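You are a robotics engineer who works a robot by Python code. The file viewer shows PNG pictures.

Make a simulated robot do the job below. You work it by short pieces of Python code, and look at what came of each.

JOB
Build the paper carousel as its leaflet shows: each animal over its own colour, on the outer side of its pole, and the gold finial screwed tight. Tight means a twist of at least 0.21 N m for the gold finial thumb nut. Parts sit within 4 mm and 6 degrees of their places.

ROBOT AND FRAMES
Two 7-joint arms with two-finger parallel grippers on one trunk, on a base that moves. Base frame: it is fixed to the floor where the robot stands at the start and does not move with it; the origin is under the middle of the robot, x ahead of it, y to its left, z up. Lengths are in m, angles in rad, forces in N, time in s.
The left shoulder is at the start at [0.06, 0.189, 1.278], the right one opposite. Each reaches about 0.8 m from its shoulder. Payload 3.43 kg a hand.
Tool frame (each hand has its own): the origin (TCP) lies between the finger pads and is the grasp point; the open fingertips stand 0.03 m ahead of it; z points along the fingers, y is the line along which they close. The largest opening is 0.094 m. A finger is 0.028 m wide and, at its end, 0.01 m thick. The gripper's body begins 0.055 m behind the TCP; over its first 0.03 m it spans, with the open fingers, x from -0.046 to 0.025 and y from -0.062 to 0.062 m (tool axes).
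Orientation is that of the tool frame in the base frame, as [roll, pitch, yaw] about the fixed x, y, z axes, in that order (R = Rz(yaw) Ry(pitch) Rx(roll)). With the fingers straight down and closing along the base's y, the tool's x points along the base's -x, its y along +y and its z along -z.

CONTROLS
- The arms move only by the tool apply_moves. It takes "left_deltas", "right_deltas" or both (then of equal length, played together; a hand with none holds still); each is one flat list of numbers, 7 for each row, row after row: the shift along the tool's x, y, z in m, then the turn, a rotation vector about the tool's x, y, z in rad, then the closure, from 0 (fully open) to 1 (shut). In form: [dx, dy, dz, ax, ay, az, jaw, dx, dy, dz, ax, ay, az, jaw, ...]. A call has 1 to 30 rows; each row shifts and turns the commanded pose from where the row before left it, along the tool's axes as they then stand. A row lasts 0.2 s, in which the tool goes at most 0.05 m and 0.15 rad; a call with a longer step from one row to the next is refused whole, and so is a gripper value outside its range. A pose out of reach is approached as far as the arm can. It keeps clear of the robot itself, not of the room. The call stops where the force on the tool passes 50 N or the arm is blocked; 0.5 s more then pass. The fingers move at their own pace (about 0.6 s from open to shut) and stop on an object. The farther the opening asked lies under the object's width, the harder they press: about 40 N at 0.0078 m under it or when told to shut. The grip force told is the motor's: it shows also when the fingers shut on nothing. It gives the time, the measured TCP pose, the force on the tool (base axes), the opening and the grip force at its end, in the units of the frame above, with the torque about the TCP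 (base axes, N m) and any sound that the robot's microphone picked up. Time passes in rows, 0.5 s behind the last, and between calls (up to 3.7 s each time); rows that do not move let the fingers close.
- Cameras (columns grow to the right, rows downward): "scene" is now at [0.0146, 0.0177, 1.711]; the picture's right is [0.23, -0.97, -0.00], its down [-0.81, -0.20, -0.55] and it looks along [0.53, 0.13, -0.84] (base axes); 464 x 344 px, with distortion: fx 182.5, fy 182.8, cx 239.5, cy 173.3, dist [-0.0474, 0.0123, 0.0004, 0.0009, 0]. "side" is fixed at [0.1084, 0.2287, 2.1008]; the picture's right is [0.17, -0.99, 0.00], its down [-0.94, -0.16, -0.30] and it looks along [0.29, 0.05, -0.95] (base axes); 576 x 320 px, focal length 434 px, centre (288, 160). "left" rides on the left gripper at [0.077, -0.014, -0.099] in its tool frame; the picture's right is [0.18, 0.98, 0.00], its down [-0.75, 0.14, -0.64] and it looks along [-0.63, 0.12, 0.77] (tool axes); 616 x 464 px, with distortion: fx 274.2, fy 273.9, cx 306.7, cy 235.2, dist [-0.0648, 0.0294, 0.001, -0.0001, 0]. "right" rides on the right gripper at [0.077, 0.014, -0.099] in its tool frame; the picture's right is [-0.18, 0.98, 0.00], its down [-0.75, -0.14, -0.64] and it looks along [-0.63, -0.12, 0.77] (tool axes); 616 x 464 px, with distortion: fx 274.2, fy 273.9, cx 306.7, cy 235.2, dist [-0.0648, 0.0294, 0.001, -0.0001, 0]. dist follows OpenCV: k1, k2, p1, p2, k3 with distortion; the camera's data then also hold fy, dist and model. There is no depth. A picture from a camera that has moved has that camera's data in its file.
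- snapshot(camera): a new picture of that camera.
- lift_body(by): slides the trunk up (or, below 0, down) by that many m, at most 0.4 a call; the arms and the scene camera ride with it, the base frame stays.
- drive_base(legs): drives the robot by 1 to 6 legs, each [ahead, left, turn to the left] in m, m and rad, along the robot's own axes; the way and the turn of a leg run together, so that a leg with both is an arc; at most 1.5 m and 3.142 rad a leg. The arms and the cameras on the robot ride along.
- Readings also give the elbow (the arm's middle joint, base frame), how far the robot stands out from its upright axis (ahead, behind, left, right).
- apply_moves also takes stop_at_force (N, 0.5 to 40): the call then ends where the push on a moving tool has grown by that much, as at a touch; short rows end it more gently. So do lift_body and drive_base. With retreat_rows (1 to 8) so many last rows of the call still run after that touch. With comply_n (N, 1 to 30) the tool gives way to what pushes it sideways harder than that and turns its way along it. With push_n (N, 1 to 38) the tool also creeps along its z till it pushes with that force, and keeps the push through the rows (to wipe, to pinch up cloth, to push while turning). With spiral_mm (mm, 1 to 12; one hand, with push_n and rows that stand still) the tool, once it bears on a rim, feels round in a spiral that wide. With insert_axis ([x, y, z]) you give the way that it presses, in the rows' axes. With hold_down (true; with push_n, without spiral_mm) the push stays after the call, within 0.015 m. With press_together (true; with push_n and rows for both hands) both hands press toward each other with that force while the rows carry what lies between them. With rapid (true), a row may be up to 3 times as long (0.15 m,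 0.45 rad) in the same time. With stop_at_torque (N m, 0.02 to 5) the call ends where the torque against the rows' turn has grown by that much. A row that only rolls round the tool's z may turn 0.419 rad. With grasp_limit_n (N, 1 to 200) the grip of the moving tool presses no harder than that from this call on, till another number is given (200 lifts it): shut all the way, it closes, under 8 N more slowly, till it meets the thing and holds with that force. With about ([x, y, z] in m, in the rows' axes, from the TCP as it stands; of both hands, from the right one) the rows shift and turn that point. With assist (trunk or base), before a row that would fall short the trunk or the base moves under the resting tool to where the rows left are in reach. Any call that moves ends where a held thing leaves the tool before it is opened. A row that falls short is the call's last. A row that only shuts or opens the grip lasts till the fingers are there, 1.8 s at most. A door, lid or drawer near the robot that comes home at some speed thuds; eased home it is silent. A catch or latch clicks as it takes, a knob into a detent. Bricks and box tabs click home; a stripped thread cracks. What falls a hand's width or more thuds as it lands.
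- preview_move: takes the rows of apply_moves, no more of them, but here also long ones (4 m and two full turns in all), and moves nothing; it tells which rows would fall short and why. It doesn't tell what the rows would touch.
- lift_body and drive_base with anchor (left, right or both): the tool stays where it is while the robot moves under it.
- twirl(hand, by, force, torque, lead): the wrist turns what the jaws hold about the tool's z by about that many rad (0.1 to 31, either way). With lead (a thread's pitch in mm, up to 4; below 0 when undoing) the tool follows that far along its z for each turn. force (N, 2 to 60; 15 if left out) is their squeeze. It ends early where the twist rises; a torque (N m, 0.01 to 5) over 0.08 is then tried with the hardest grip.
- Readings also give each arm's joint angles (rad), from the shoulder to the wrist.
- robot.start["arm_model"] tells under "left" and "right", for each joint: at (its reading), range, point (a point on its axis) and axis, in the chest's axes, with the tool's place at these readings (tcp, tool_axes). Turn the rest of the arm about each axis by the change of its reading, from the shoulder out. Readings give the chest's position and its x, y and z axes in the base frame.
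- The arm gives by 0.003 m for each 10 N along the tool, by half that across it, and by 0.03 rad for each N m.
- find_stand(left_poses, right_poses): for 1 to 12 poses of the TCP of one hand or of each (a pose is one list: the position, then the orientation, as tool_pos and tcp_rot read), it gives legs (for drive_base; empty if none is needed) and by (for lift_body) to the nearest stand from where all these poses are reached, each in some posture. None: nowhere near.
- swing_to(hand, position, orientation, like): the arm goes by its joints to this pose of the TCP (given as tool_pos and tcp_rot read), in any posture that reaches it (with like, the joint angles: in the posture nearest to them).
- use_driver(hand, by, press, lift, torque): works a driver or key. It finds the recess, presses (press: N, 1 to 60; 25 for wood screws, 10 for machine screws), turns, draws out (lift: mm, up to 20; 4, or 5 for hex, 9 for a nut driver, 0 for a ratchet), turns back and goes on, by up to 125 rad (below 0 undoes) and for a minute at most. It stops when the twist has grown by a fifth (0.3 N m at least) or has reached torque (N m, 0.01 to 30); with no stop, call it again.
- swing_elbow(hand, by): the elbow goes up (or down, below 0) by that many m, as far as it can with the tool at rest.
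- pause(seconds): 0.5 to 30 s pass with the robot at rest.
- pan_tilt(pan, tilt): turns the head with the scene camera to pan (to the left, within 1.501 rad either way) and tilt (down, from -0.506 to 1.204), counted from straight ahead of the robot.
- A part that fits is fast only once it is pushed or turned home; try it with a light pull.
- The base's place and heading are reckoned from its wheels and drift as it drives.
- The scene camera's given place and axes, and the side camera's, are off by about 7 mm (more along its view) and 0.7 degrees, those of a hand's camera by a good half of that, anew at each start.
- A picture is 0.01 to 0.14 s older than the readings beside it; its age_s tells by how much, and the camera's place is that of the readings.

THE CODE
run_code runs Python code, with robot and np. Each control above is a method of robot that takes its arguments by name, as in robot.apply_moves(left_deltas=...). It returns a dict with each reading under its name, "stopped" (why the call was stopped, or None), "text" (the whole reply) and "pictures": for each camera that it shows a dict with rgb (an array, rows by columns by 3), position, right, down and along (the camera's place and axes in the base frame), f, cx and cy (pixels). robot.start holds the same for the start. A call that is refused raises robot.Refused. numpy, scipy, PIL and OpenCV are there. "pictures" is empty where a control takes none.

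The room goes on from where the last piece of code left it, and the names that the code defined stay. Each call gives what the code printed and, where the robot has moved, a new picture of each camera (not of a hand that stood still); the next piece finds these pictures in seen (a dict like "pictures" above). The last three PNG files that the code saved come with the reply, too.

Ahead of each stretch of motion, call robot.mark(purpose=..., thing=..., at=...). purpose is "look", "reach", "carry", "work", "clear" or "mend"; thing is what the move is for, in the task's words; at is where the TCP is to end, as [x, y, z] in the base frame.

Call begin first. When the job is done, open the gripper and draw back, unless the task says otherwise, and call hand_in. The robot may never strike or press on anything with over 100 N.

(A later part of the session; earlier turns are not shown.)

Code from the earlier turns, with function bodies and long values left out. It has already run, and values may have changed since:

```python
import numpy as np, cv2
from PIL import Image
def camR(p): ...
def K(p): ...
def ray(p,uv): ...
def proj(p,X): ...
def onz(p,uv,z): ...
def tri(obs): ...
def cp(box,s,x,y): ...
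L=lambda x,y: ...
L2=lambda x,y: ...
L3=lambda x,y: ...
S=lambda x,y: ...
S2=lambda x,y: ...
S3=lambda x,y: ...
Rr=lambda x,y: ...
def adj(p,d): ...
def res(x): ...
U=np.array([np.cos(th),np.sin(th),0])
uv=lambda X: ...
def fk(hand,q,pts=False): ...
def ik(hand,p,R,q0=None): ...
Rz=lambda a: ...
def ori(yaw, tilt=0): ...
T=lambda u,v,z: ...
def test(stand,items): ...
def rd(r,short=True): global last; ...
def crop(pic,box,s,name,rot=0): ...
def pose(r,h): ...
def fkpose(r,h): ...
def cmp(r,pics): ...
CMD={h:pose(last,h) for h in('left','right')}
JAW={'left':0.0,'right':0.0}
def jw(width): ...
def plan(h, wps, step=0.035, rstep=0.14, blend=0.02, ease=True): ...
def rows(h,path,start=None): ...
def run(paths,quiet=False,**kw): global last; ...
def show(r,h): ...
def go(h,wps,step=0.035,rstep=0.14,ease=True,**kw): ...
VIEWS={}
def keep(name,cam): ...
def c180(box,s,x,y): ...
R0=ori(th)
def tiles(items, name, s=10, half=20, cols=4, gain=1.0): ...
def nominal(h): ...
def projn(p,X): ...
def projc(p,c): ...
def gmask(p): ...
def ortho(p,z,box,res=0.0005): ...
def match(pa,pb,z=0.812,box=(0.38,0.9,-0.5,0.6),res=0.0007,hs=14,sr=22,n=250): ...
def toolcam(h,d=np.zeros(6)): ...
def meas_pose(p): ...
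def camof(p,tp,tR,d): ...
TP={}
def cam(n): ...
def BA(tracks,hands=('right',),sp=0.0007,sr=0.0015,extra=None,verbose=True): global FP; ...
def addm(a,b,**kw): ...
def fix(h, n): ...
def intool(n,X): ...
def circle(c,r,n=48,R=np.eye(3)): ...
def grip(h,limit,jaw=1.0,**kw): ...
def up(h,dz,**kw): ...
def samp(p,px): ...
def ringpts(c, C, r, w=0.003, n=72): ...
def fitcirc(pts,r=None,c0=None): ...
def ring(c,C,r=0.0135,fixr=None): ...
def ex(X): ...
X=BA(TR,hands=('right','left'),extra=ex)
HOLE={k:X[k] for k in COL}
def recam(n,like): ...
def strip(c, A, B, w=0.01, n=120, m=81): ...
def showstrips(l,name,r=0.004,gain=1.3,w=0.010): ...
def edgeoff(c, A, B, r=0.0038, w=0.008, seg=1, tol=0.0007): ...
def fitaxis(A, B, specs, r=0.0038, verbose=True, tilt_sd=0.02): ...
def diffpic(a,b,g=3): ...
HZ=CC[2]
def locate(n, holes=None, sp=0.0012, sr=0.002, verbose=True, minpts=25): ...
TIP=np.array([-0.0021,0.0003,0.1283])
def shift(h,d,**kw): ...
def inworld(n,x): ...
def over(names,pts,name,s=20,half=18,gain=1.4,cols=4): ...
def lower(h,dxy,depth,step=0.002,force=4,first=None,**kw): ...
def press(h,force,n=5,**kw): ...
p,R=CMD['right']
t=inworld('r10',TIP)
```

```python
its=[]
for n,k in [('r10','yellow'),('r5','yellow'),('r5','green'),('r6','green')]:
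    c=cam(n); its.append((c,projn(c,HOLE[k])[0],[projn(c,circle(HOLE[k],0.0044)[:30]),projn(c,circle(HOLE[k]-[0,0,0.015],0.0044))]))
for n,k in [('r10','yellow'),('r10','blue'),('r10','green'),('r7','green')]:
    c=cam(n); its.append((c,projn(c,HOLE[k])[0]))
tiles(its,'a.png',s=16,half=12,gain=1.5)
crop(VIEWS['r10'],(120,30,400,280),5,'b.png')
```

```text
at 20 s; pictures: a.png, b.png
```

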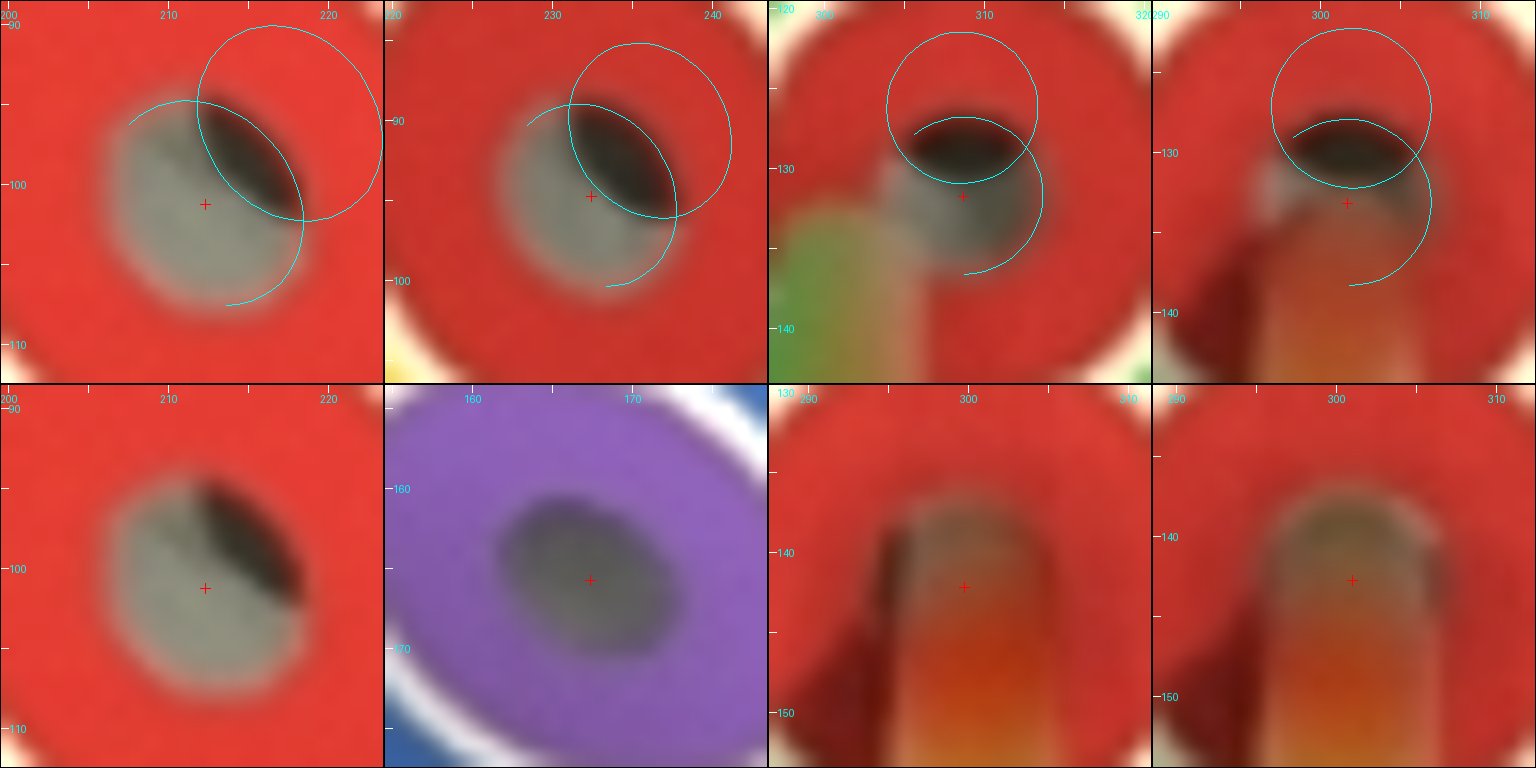

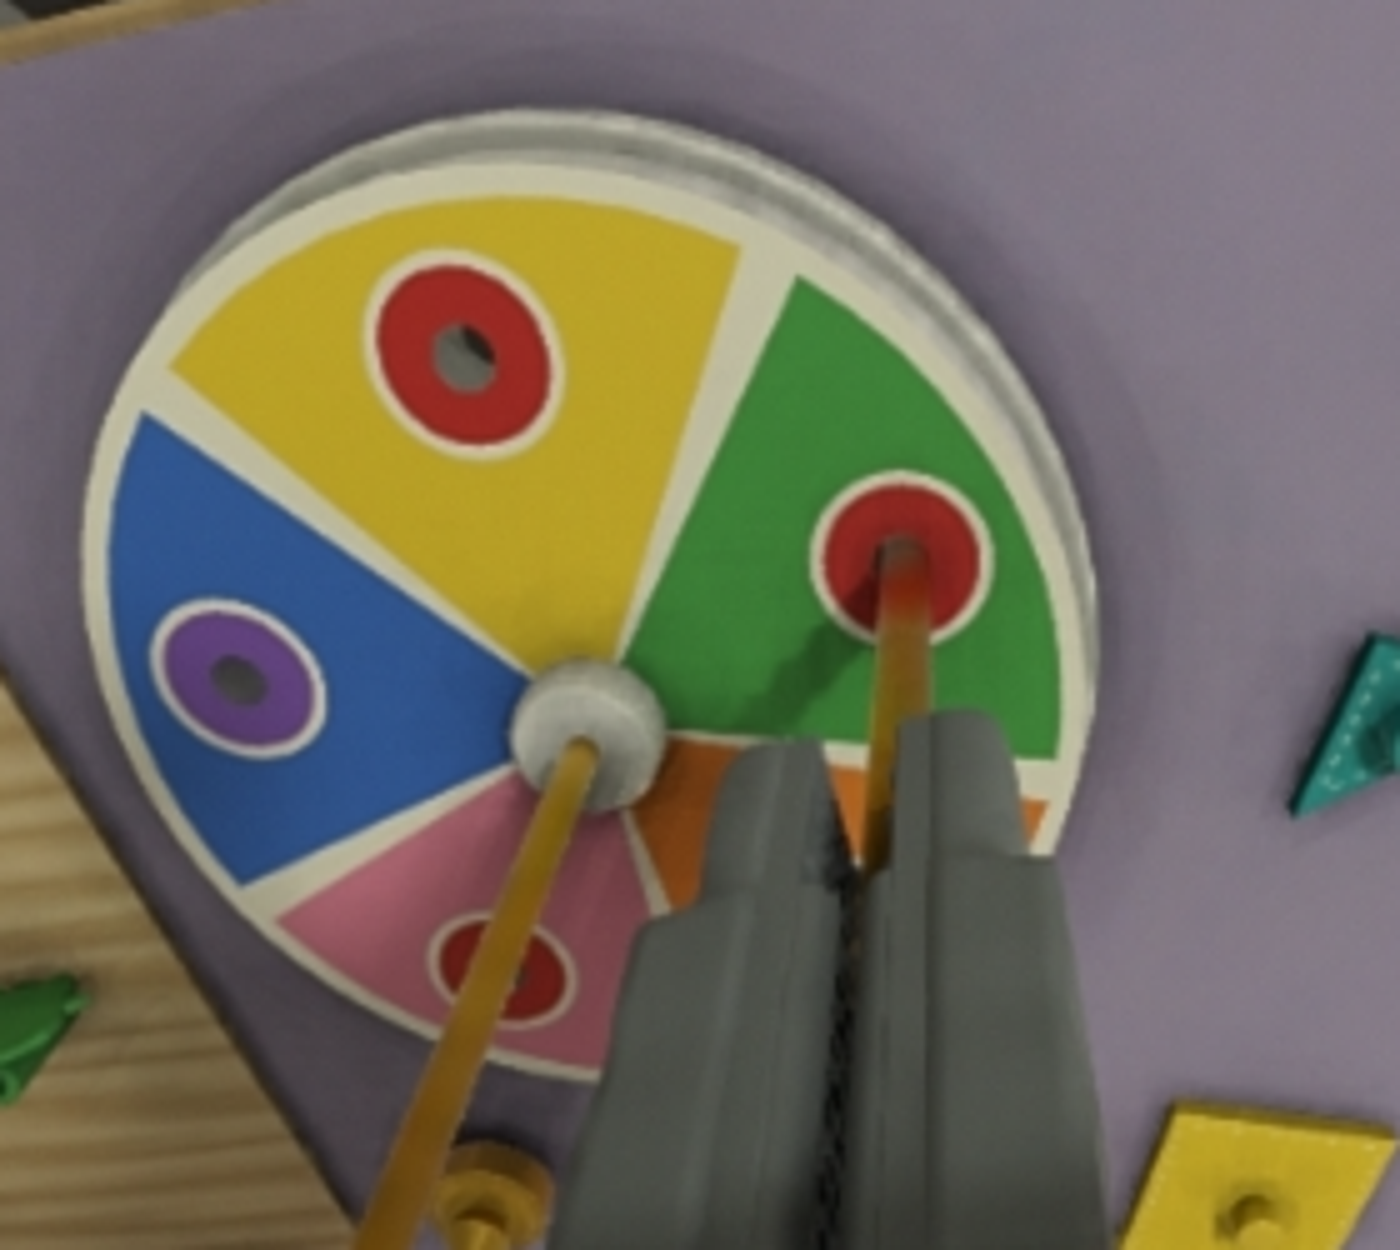

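```python
p,R=CMD['right']; d=HOLE['green']-t; d[2]=-0.002
r=run({'right':[(p+d,R,1.0)]*8},push_n=24,grasp_limit_n=200)
keep('r11','right');locate('r11')
t=inworld('r11',TIP); print('tip-hole',uv(t-HOLE['green'])*1e3)
```

```text
right uvz [0.4841 0.3413 0.9403] err [0. 0. 0.] fkerr [-1.8 -1.3  0.8] rerr [0. 0. 0.] F [0.5, -1.7, 22.1] T [-0.2, -0.1, 0.02] w 0.0068 g 31.6 chest [0.1844, 0.0541, 1.2781]
["right joints allow a turn about the tool's z of: [1.571, -4.189]"]
r11 corr [-0.8 -0.8 -0.7  0.4  1.3  0.3] n 263 med 0.08
tip-hole [  0.8848   1.1929 -16.2285]
at 22 s; pictures: scene, right, side
```

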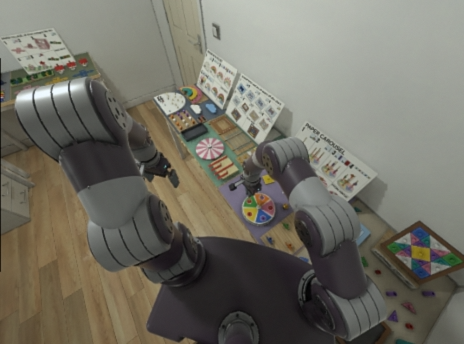

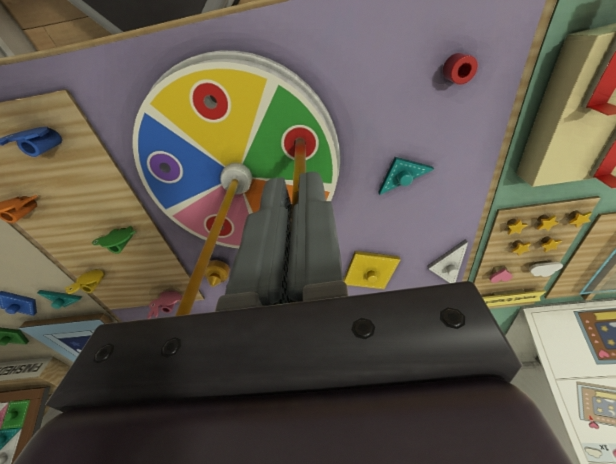

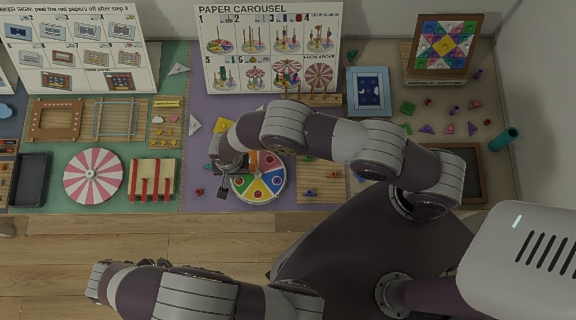

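```python
p,R=CMD['right']
r=run({'right':[(p+[0,0,0.001*i],R,1.0) for i in(1,2,3,4,4,4)]})
keep('r12','right');locate('r12')
t=inworld('r12',TIP); print('tip-hole',uv(t-HOLE['green'])*1e3)
keep('l12','left');locate('l12')
tiles([(cam(n),projn(cam(n),HOLE['green'])[0]) for n in('r7','r11','r12','l12')]+[(cam(n),(297,200)) for n in('r7','r11','r12')],'a.png',s=8,half=25,gain=1.5)
```

```text
right uvz [0.4838 0.3413 0.9403] err [-0.3 -0.1 -4. ] fkerr [-0.6 -2.1 -3.5] rerr [ 0.001 -0.003  0.   ] F [1.1, -2.0, 13.2] T [-0.1, -0.13, 0.03] w 0.0067 g 30.9 chest [0.1863, 0.0545, 1.2776]
["right joints allow a turn about the tool's z of: [1.571, -4.189]"]
r12 corr [-1.  -0.8 -0.6  0.3  1.6 -0.2] n 261 med 0.07
tip-hole [  0.843    1.0279 -16.2027]
l12 corr [ 0.5  0.  -0.2 -1.   2.7  3.3] n 229 med 0.13
at 23 s; pictures: scene, side, a.png
```

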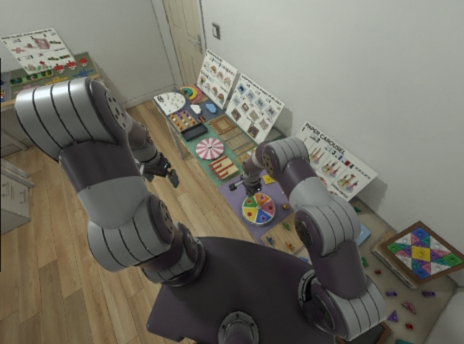

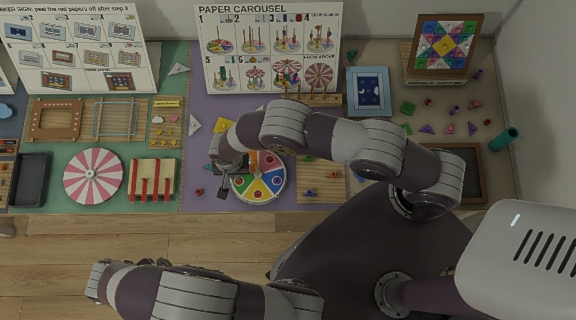

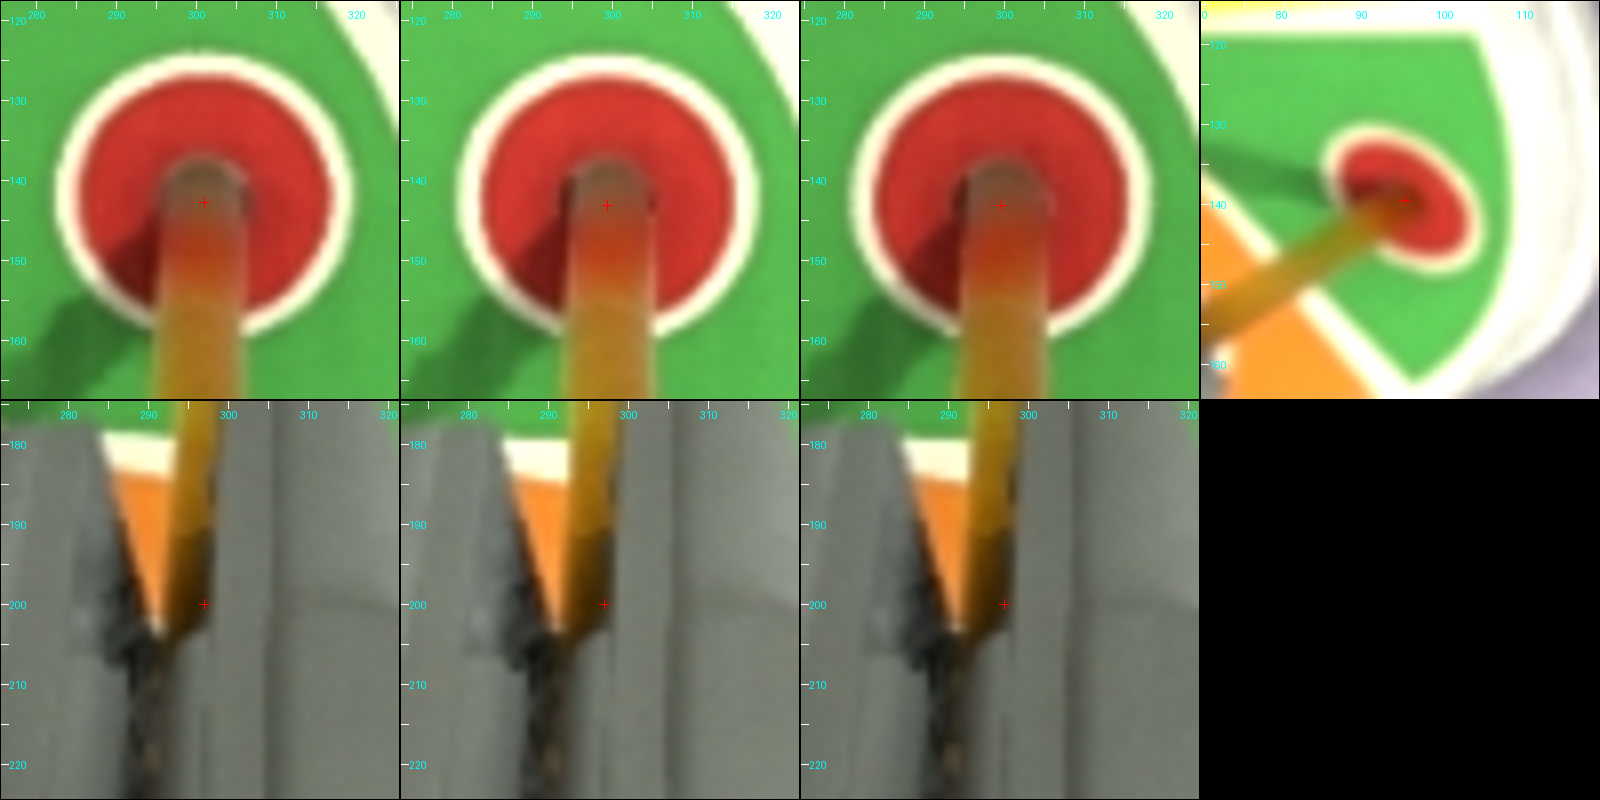

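```python
p,R=CMD['right']
r=run({'right':[(p+[0,0,0.0015*i],R,1.0) for i in(1,2,3,4,5,6,6,6)]})
keep('r13','right');locate('r13')
t=inworld('r13',TIP); print('tip-hole',uv(t-HOLE['green'])*1e3)
keep('l13','left');locate('l13')
Image.fromarray(diffpic(VIEWS['l13'],VIEWS['l7'],3)['rgb'][20:260,0:200]).resize((1000,1200),Image.BICUBIC).save('a.png')
```

```text
right uvz [0.4833 0.3409 0.9433] err [ -0.7  -0.6 -10. ] fkerr [-1.5 -3.  -9.9] rerr [0.002 0.    0.001] F [0.6, 0.5, -0.5] T [0.02, -0.09, 0.0] w 0.0067 g 31.0 chest [0.1864, 0.0554, 1.2776]
["right joints allow a turn about the tool's z of: [1.571, -4.189]"]
r13 corr [-0.6 -1.1 -0.6  0.5  1.8 -0.7] n 264 med 0.06
tip-hole [  0.1524   0.3066 -13.219 ]
l13 corr [ 0.5 -0.  -0.3 -1.6  1.9  2.4] n 238 med 0.14
at 25 s; pictures: scene, side, a.png
```

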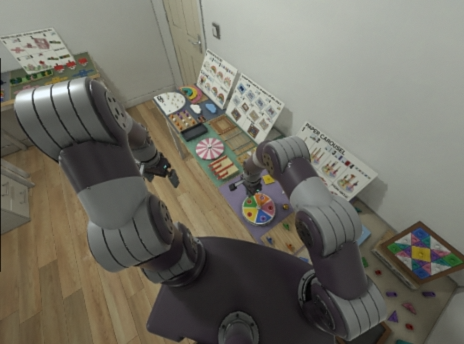

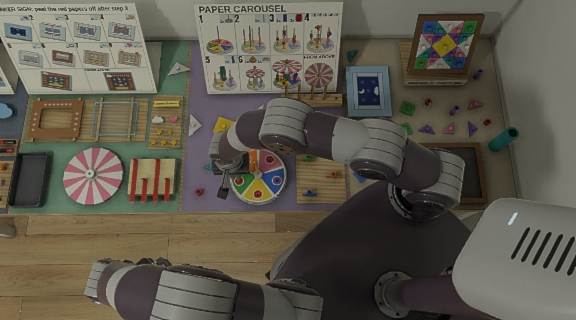

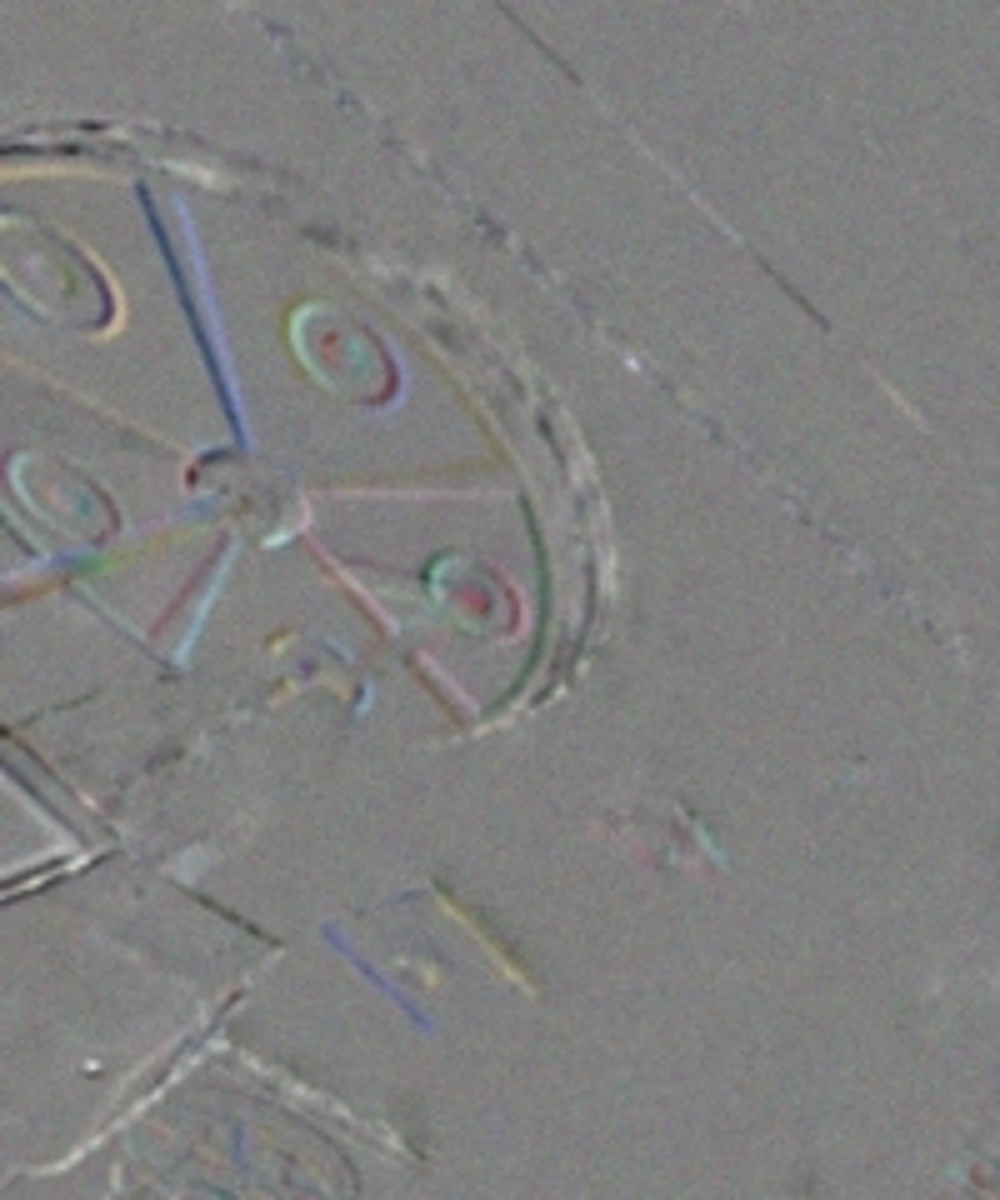

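```python
CMD['right']=(TP['r13'][0].copy(),R0)
r=lower('right',(HOLE['green']-t)[:2],0.005,step=0.001,force=2)
keep('r14','right');locate('r14'); print(uv(inworld('r14',TIP)-HOLE['green'])*1e3)
CMD['right']=(TP['r14'][0].copy(),R0)
robot.mark(purpose='clear',thing='pole',at=(CMD['right'][0]+[0,0,0.07]).tolist())
r=grip('right',25,jw(0.024))
keep('r15','right');locate('r15');keep('l15','left');locate('l15')
tiles([(cam(n),(297,180)) for n in('r14','r15')],'a.png',s=6,half=60,gain=1.4)
```

```text
right uvz [0.4838 0.3402 0.94  ] err [0. 0. 0.] fkerr [-0.5 -3.1  0.2] rerr [0. 0. 0.] F [-0.5, 0.5, 0.6] T [0.03, -0.01, 0.01] w 0.0067 g 31.2 chest [0.1862, 0.0553, 1.2776]
STOPPED stopped in row 4 (right hand): the force on the tool changed by as much as was asked; the commanded pose now lies on the row's line, as far along as the tool got
["right joints allow a turn about the tool's z of: [1.571, -4.189]", "stopped in row 4 (right hand): the force on the tool changed by as much as was asked; the commanded pose now lies on the row's line, as far along as the tool got"]
r14 corr [-0.2 -0.3 -0.4  0.7  1.6  0.7] n 262 med 0.07
[  0.3936  -0.3154 -16.0549]
right uvz [0.4829 0.3386 0.9402] err [ 0.2 -0.2  0.3] fkerr [-0.4 -1.3  1. ] rerr [ 0.001  0.    -0.001] F [1.2, -1.0, -0.2] T [-0.03, 0.0, 0.01] w 0.0234 g 0.0 chest [0.1862, 0.0553, 1.2776]
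["right joints allow a turn about the tool's z of: [1.571, -4.189]"]
r15 corr [-1.3 -0.6 -0.4  0.6 -0.3  0.3] n 262 med 0.07
l15 corr [ 0.3  0.4 -0.6 -1.3  0.4  1.8] n 246 med 0.15
at 27 s; pictures: scene, right, side, a.png
```

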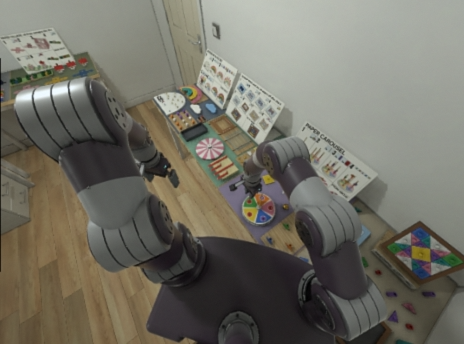

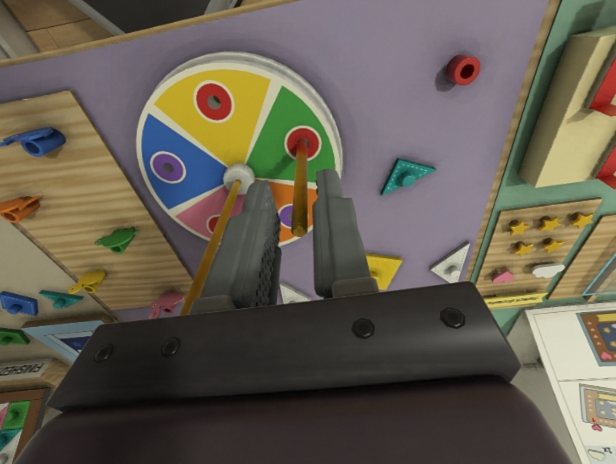

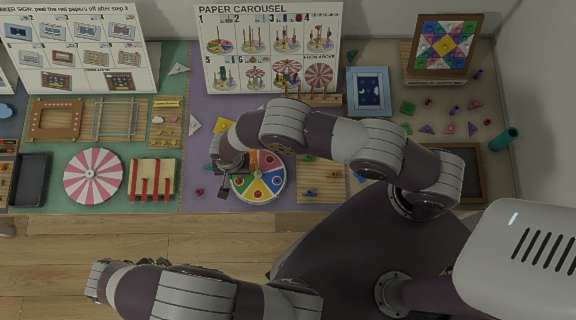

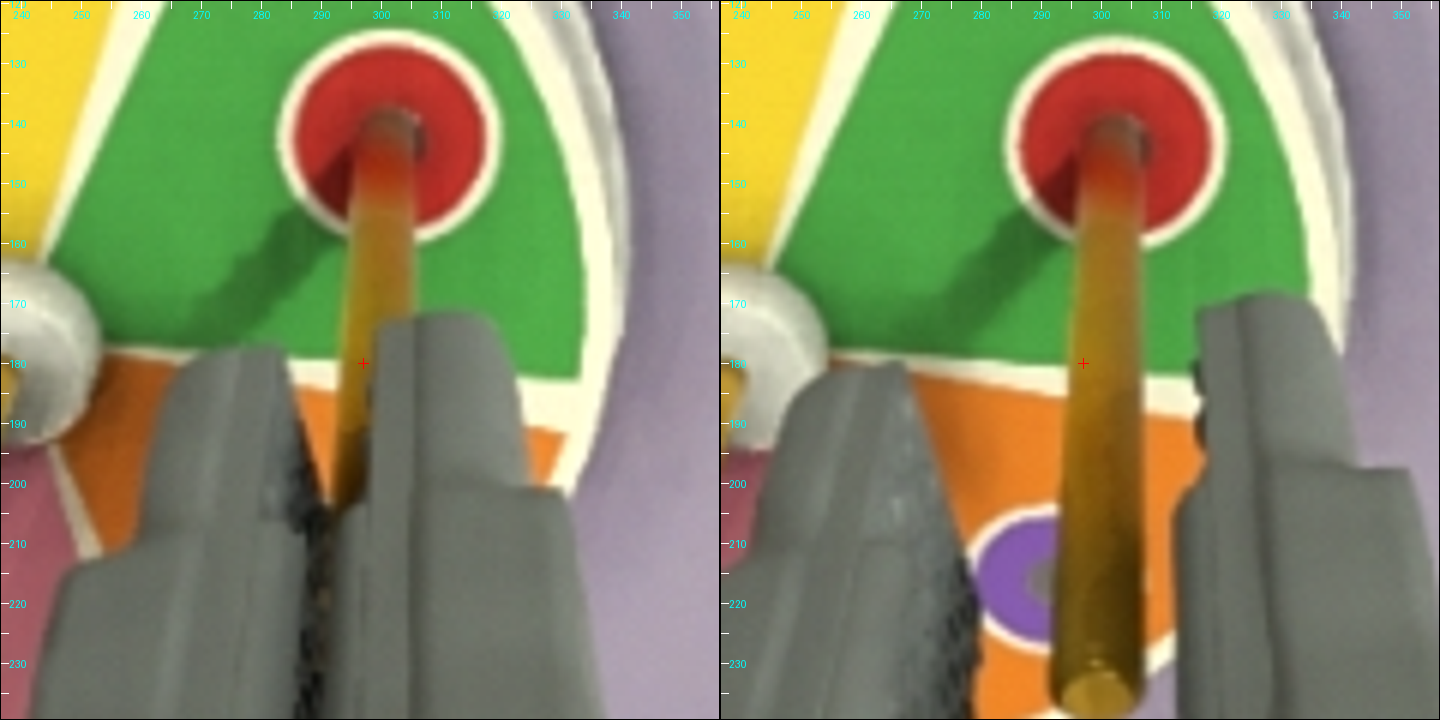

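```python
MT,e=tri([(cam('r5'),(211.5,284)),(cam('r6'),(189.5,302))]); print('mast',uv(MT),e)
print(uv(onz(cam('r5'),(211.5,284),0.97)),uv(onz(cam('r5'),(211.5,284),0.98)))
RACK=[X['pt%d'%i].copy() for i in range(5)]; print([uv(x) for x in RACK])
def tothe_rack(i,name):
    g=RACK[i]+[0,0,0.005]
    robot.mark(purpose='reach',thing='pole',at=g.tolist())
    p=CMD['right'][0]; dirn=(g-p)*[1,1,0]; dirn/=np.linalg.norm(dirn)
    w=[(np.r_[p[:2],0.985],R0,jw(0.024)),(np.r_[p[:2],1.02]+0.012*dirn,),(np.r_[g[:2],1.01]-0.06*dirn,),(np.r_[g[:2],0.98],),(g,)]
    go('right',w,step=0.035)
    keep(name,'right'); c=cam(name); pr=projn(c,RACK[i])[0]
    tiles([(c,pr,[projn(c,circle(RACK[i],0.0033))]),(c,projn(c,RACK[i]-[0,0,0.103])[0],[projn(c,circle(RACK[i]-[0,0,0.103],0.0047))])],'a.png',s=16,half=16,gain=1.5)
    print('top in tool',intool(name,RACK[i]))
tothe_rack(1,'r16')
```

```text
mast [0.5042 0.2815 0.9759] [[-0.1, -0.1], [0.1, 0.1]]
[0.5106 0.277  0.97  ] [0.4999 0.2846 0.98  ]
[array([0.7458, 0.0293, 0.9319]), array([0.7466, 0.0691, 0.9319]), array([0.7471, 0.1086, 0.9319]), array([0.7482, 0.1488, 0.9319]), array([0.7495, 0.1886, 0.9319])]
right uvz [0.7473 0.07   0.9381] err [0.6 1.  1.2] fkerr [-1.   0.6  1.1] rerr [ 0.001  0.    -0.001] F [-0.1, -0.1, -0.1] T [0.01, 0.0, 0.0] w 0.0234 g 0.1 chest [0.1871, 0.0555, 1.2771]
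["right joints allow a turn about the tool's z of: [2.618, -3.316]"]
top in tool [ 0.0005 -0.0013  0.0058]
at 31 s; pictures: scene, right, side, a.png
```

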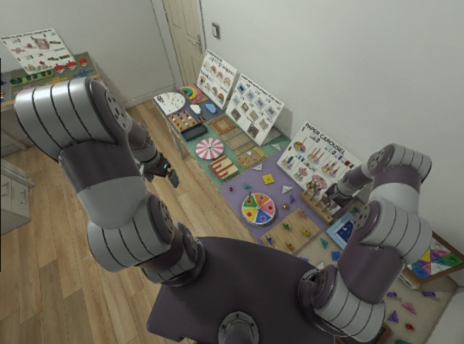

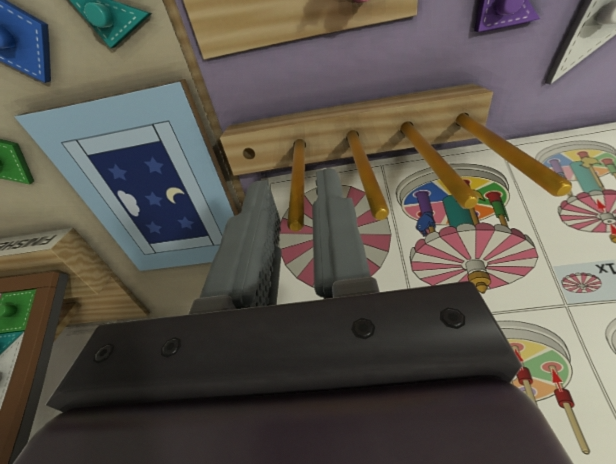

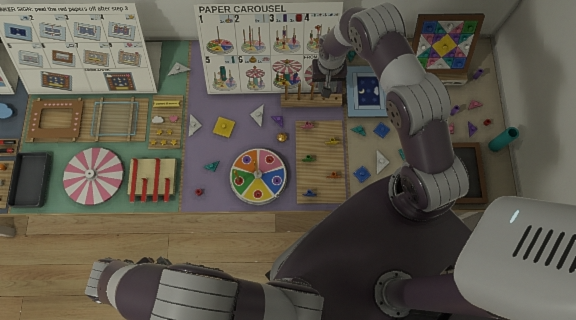

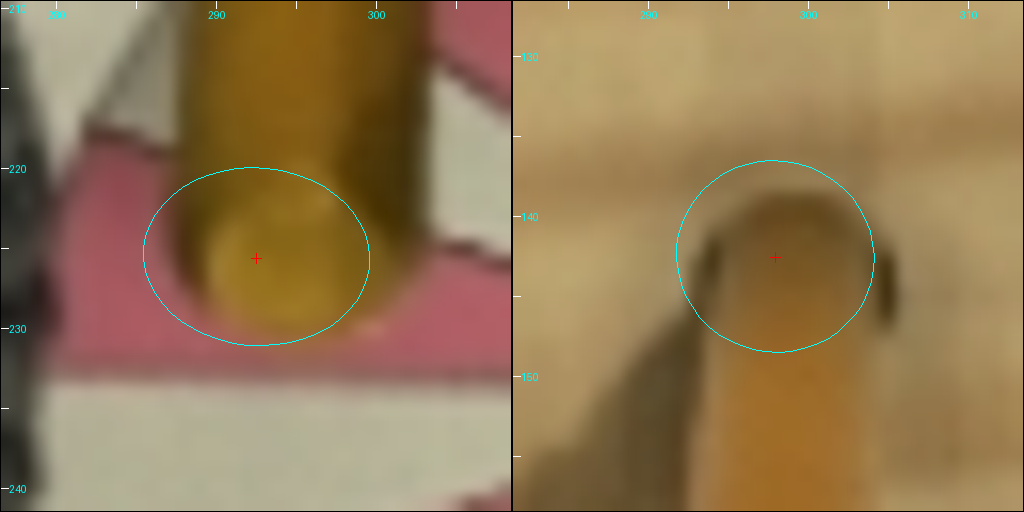

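```python
def carry_pole(k,via,name,TIP):
    grip('right',25,quiet=True); print('width',last['right_gripper_width'])
    g=HOLE[k]+[0,0,0.007]-R0@TIP
    robot.mark(purpose='carry',thing='pole',at=(g-[0,0,0.023]).tolist())
    p=CMD['right'][0]
    w=[(np.r_[p[:2],0.985],),(np.r_[p[:2],0.997]-0.02*U,)]+[(T(a,b,0.997),) for a,b in via]+[(g+[0,0,0.02],),(g,)]
    go('right',w,step=0.035)
    keep(name,'right');locate(name);keep('l'+name,'left');locate('l'+name)
    t=inworld(name,TIP); print('tip-hole',uv(t-HOLE[k])*1e3)
    over([name,'l'+name],[(t,0.0036),(HOLE[k],0.0047)],'a.png')
    return t
TIP=np.array([0.0003,0.0003,0.130])
t=carry_pole('yellow',[(0.68,0.08),(0.50,0.195),(0.448,0.245)],'r17',TIP)
```

```text
width 0.0065
right uvz [0.4453 0.2849 0.9654] err [2.9 2.  0.7] fkerr [0.4 1.6 1. ] rerr [-0.004 -0.001 -0.002] F [-0.7, 0.5, -0.1] T [0.01, 0.02, 0.01] w 0.0065 g 32.2 chest [0.1857, 0.0563, 1.2778]
["right joints allow a turn about the tool's z of: [1.571, -4.363]"]
r17 corr [-1.2 -1.2 -0.3  0.6 -3.1 -0.5] n 273 med 0.06
lr17 corr [-0.7  0.  -0.7 -1.3 -1.   1.9] n 246 med 0.17
tip-hole [0.8998 0.8784 7.106 ]
at 36 s; pictures: scene, right, side, a.png
```

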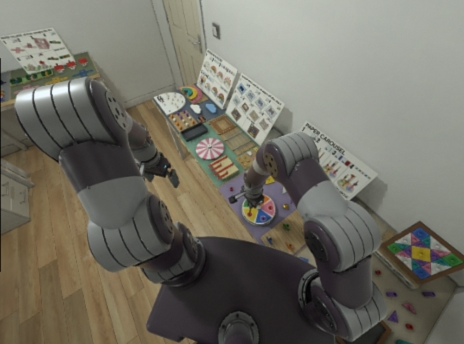

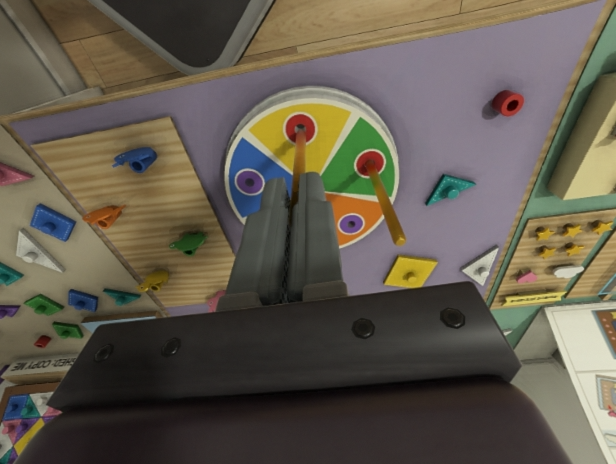

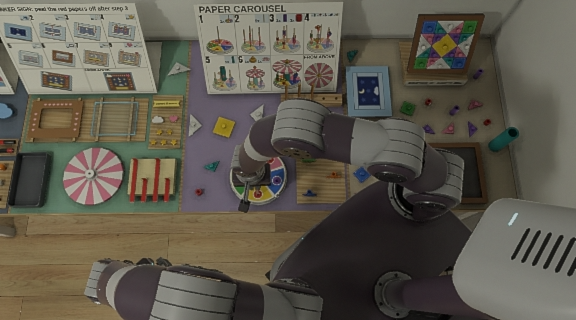

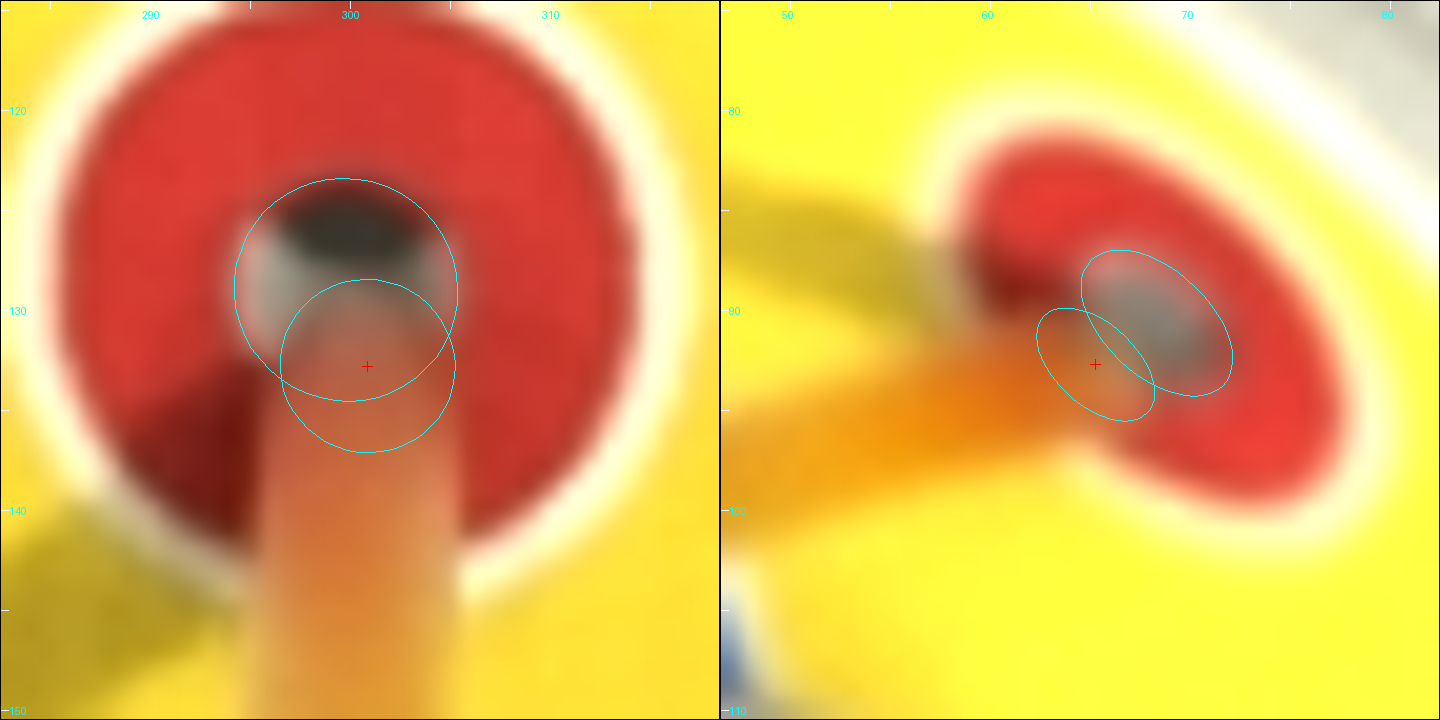

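```python
def insert_pole(k,t,name,TIP):
    robot.mark(purpose='carry',thing='pole',at=(CMD['right'][0]+[0,0,-0.023]).tolist())
    lower('right',(HOLE[k]-t)[:2],t[2]-HZ+0.016+0.003,step=0.002,force=2.5,quiet=True); show(last,'right'); print(last['stopped'])
    keep(name,'right');locate(name); e=uv(inworld(name,TIP)-HOLE[k])*1e3; print('tip-hole',e)
    CMD['right']=(TP[name][0].copy(),R0)
    if e[2]<-14:
        robot.mark(purpose='clear',thing='pole',at=(CMD['right'][0]+[0,0,0.07]).tolist())
        grip('right',25,jw(0.024),quiet=True); keep(name+'o','right');locate(name+'o')
        c=cam(name+'o'); top=HOLE[k]+[0,0,0.109]
        tiles([(c,projn(c,top)[0],[projn(c,circle(top,0.0033))]),(c,projn(c,HOLE[k])[0],[projn(c,circle(HOLE[k],0.0047))])],'b.png',s=16,half=16,gain=1.5)
        return True
    return False
TIP=np.array([0.0003,0.0,0.130]); t=inworld('r17',TIP)
ok=insert_pole('yellow',t,'r18',TIP)
```

```text
right uvz [0.4438 0.2846 0.9414] err [0. 0. 0.] fkerr [-1.8 -1.4  2.4] rerr [0. 0. 0.] F [0.0, -0.1, -0.1] T [0.08, 0.06, -0.03] w 0.0065 g 32.1 chest [0.1856, 0.0564, 1.2777]
stopped in row 14 (right hand): the force on the tool changed by as much as was asked; the commanded pose now lies on the row's line, as far along as the tool got
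r18 corr [-0.8 -0.9 -0.1  1.3 -2.5 -0.8] n 261 med 0.06
tip-hole [ -0.3118  -0.6986 -14.9321]
r18o corr [-0.3 -1.   0.1  0.7  1.5 -1.4] n 237 med 0.06
at 40 s; pictures: scene, right, side, b.png
```

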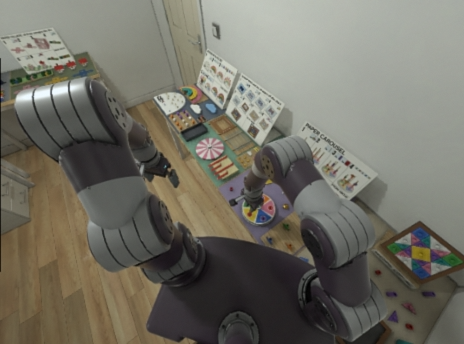

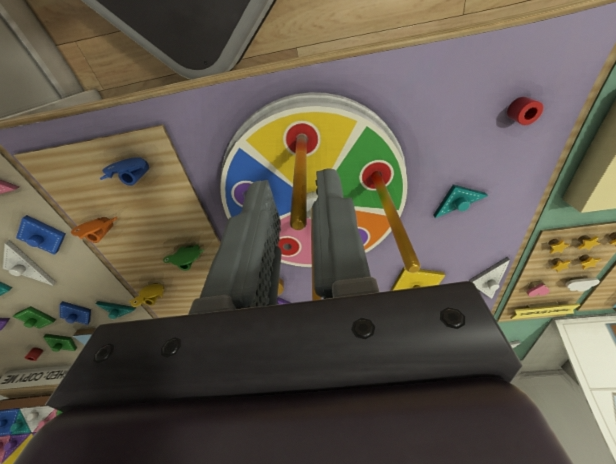

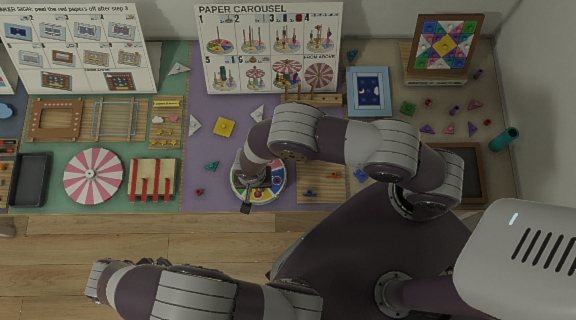

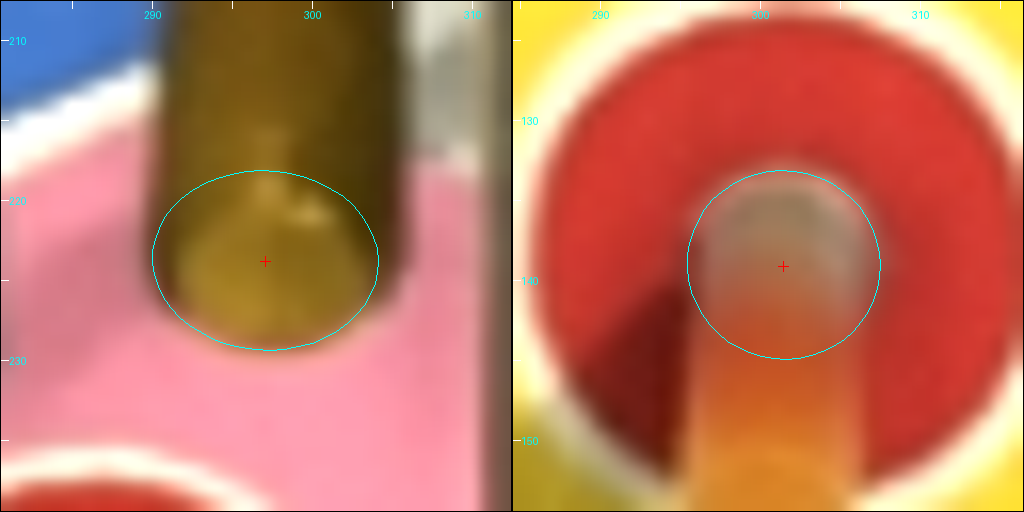

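```python
import shutil
tothe_rack(2,'r19'); shutil.copy('a.png','b.png')
x=intool('r19',RACK[2]); assert abs(x[1])<0.003 and abs(x[0])<0.005
TIP=np.array([0.0003,0.0,0.130])
t=carry_pole('orange',[(0.68,0.115),(0.605,0.28)],'r20',TIP)
```

```text
right uvz [0.7483 0.1073 0.9378] err [ 1.3 -1.   0.9] fkerr [ 2.2 -1.7  1.2] rerr [ 0.004 -0.001 -0.002] F [-0.4, 0.0, 0.2] T [0.03, 0.04, 0.04] w 0.0235 g 0.0 chest [0.1885, 0.0548, 1.2776]
["right joints allow a turn about the tool's z of: [2.443, -3.491]"]
top in tool [0.0013 0.0006 0.0057]
width 0.0066
right uvz [0.5506 0.318  0.9645] err [-0.7  1.3 -0.2] fkerr [ 0.  -2.   0.6] rerr [-0.002 -0.    -0.002] F [0.0, 0.5, 0.0] T [0.02, -0.01, -0.04] w 0.0066 g 32.6 chest [0.1871, 0.0555, 1.2777]
["right joints allow a turn about the tool's z of: [1.745, -4.014]"]
r20 corr [-1.1 -0.9  0.3  0.6  1.1  0.9] n 267 med 0.11
lr20 corr [ 0.6  0.2 -0.4 -1.8  1.8  2. ] n 253 med 0.17
tip-hole [-1.74   -0.4324  7.0777]
at 48 s; pictures: scene, right, side, b.png, a.png
```

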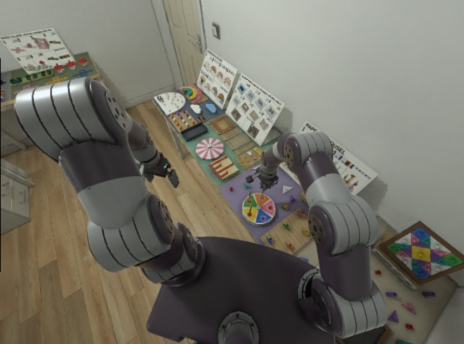

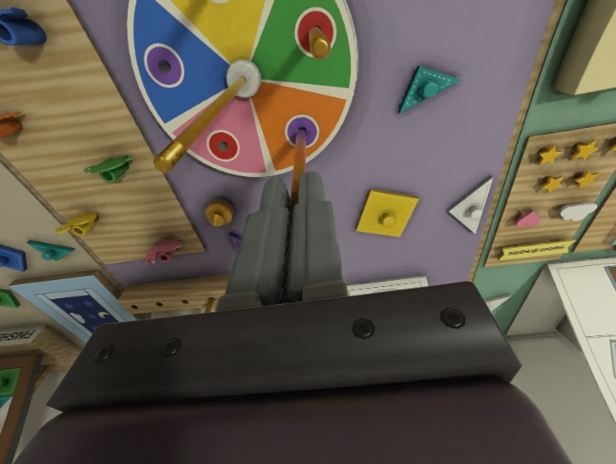

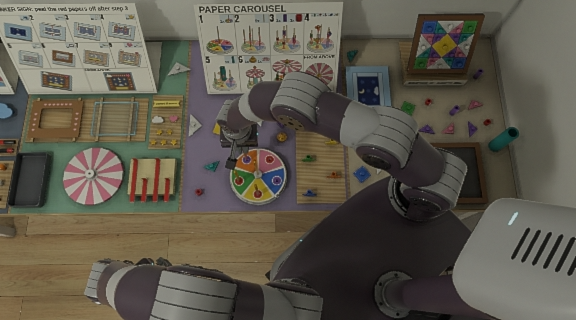

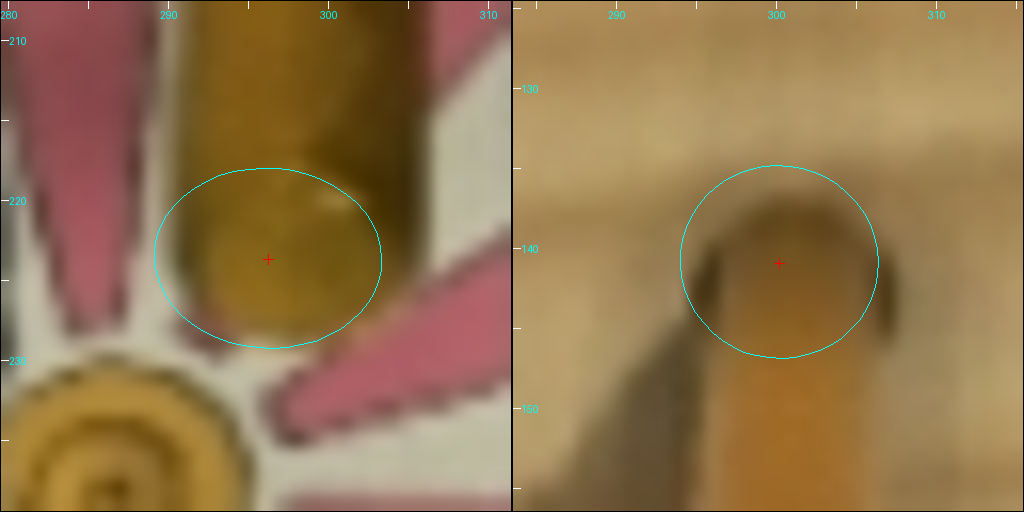

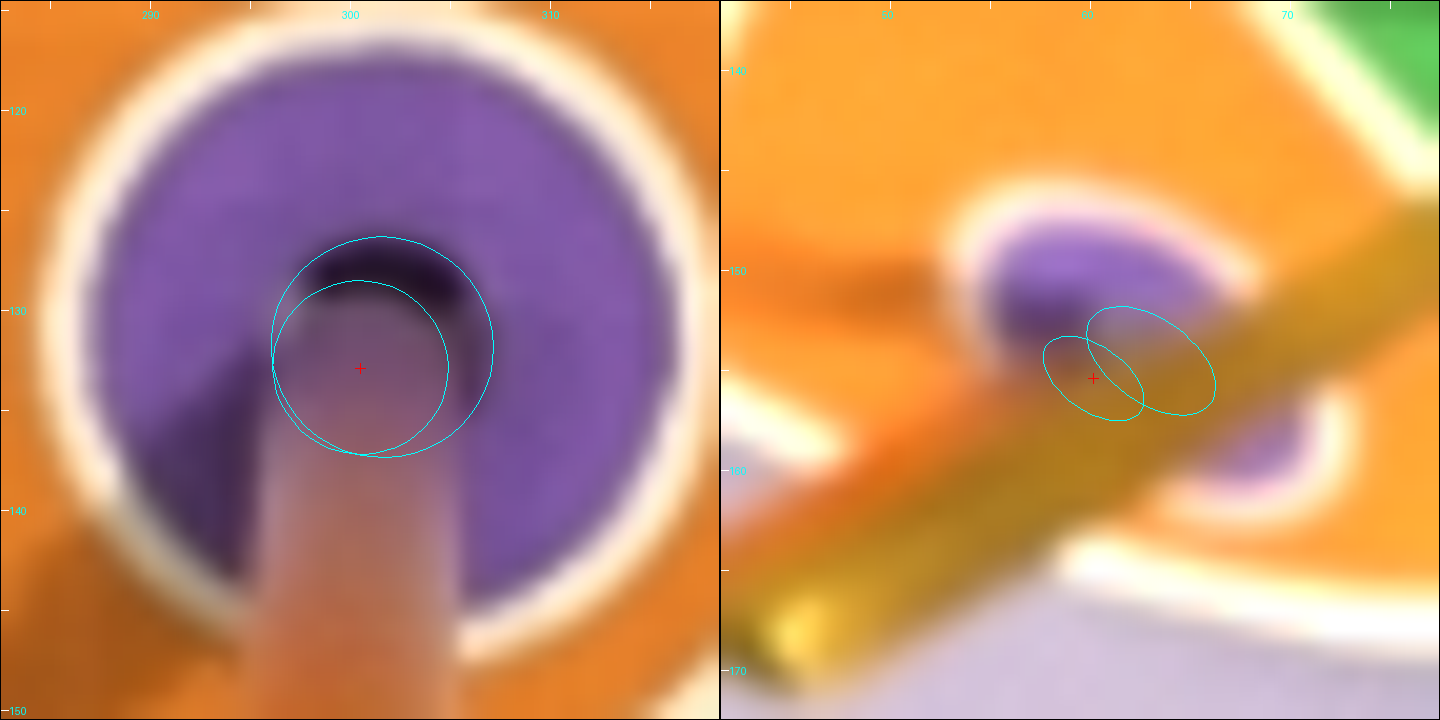

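```python
TIP=np.array([-0.0002,0.0,0.130]); t=inworld('r20',TIP)
ok=insert_pole('orange',t,'r21',TIP)
```

```text
right uvz [0.5518 0.3172 0.9562] err [0. 0. 0.] fkerr [ 0.9 -1.3  1.7] rerr [0. 0. 0.] F [-0.4, -0.2, -0.1] T [-0.03, 0.08, 0.0] w 0.0066 g 33.2 chest [0.1871, 0.0553, 1.2777]
stopped in row 6 (right hand): the force on the tool changed by as much as was asked; the commanded pose now lies on the row's line, as far along as the tool got
r21 corr [-0.7 -0.4 -0.3  0.9  0.9  0.1] n 272 med 0.12
tip-hole [ 0.5028 -0.0355 -0.7467]
at 50 s; pictures: scene, right, side
```

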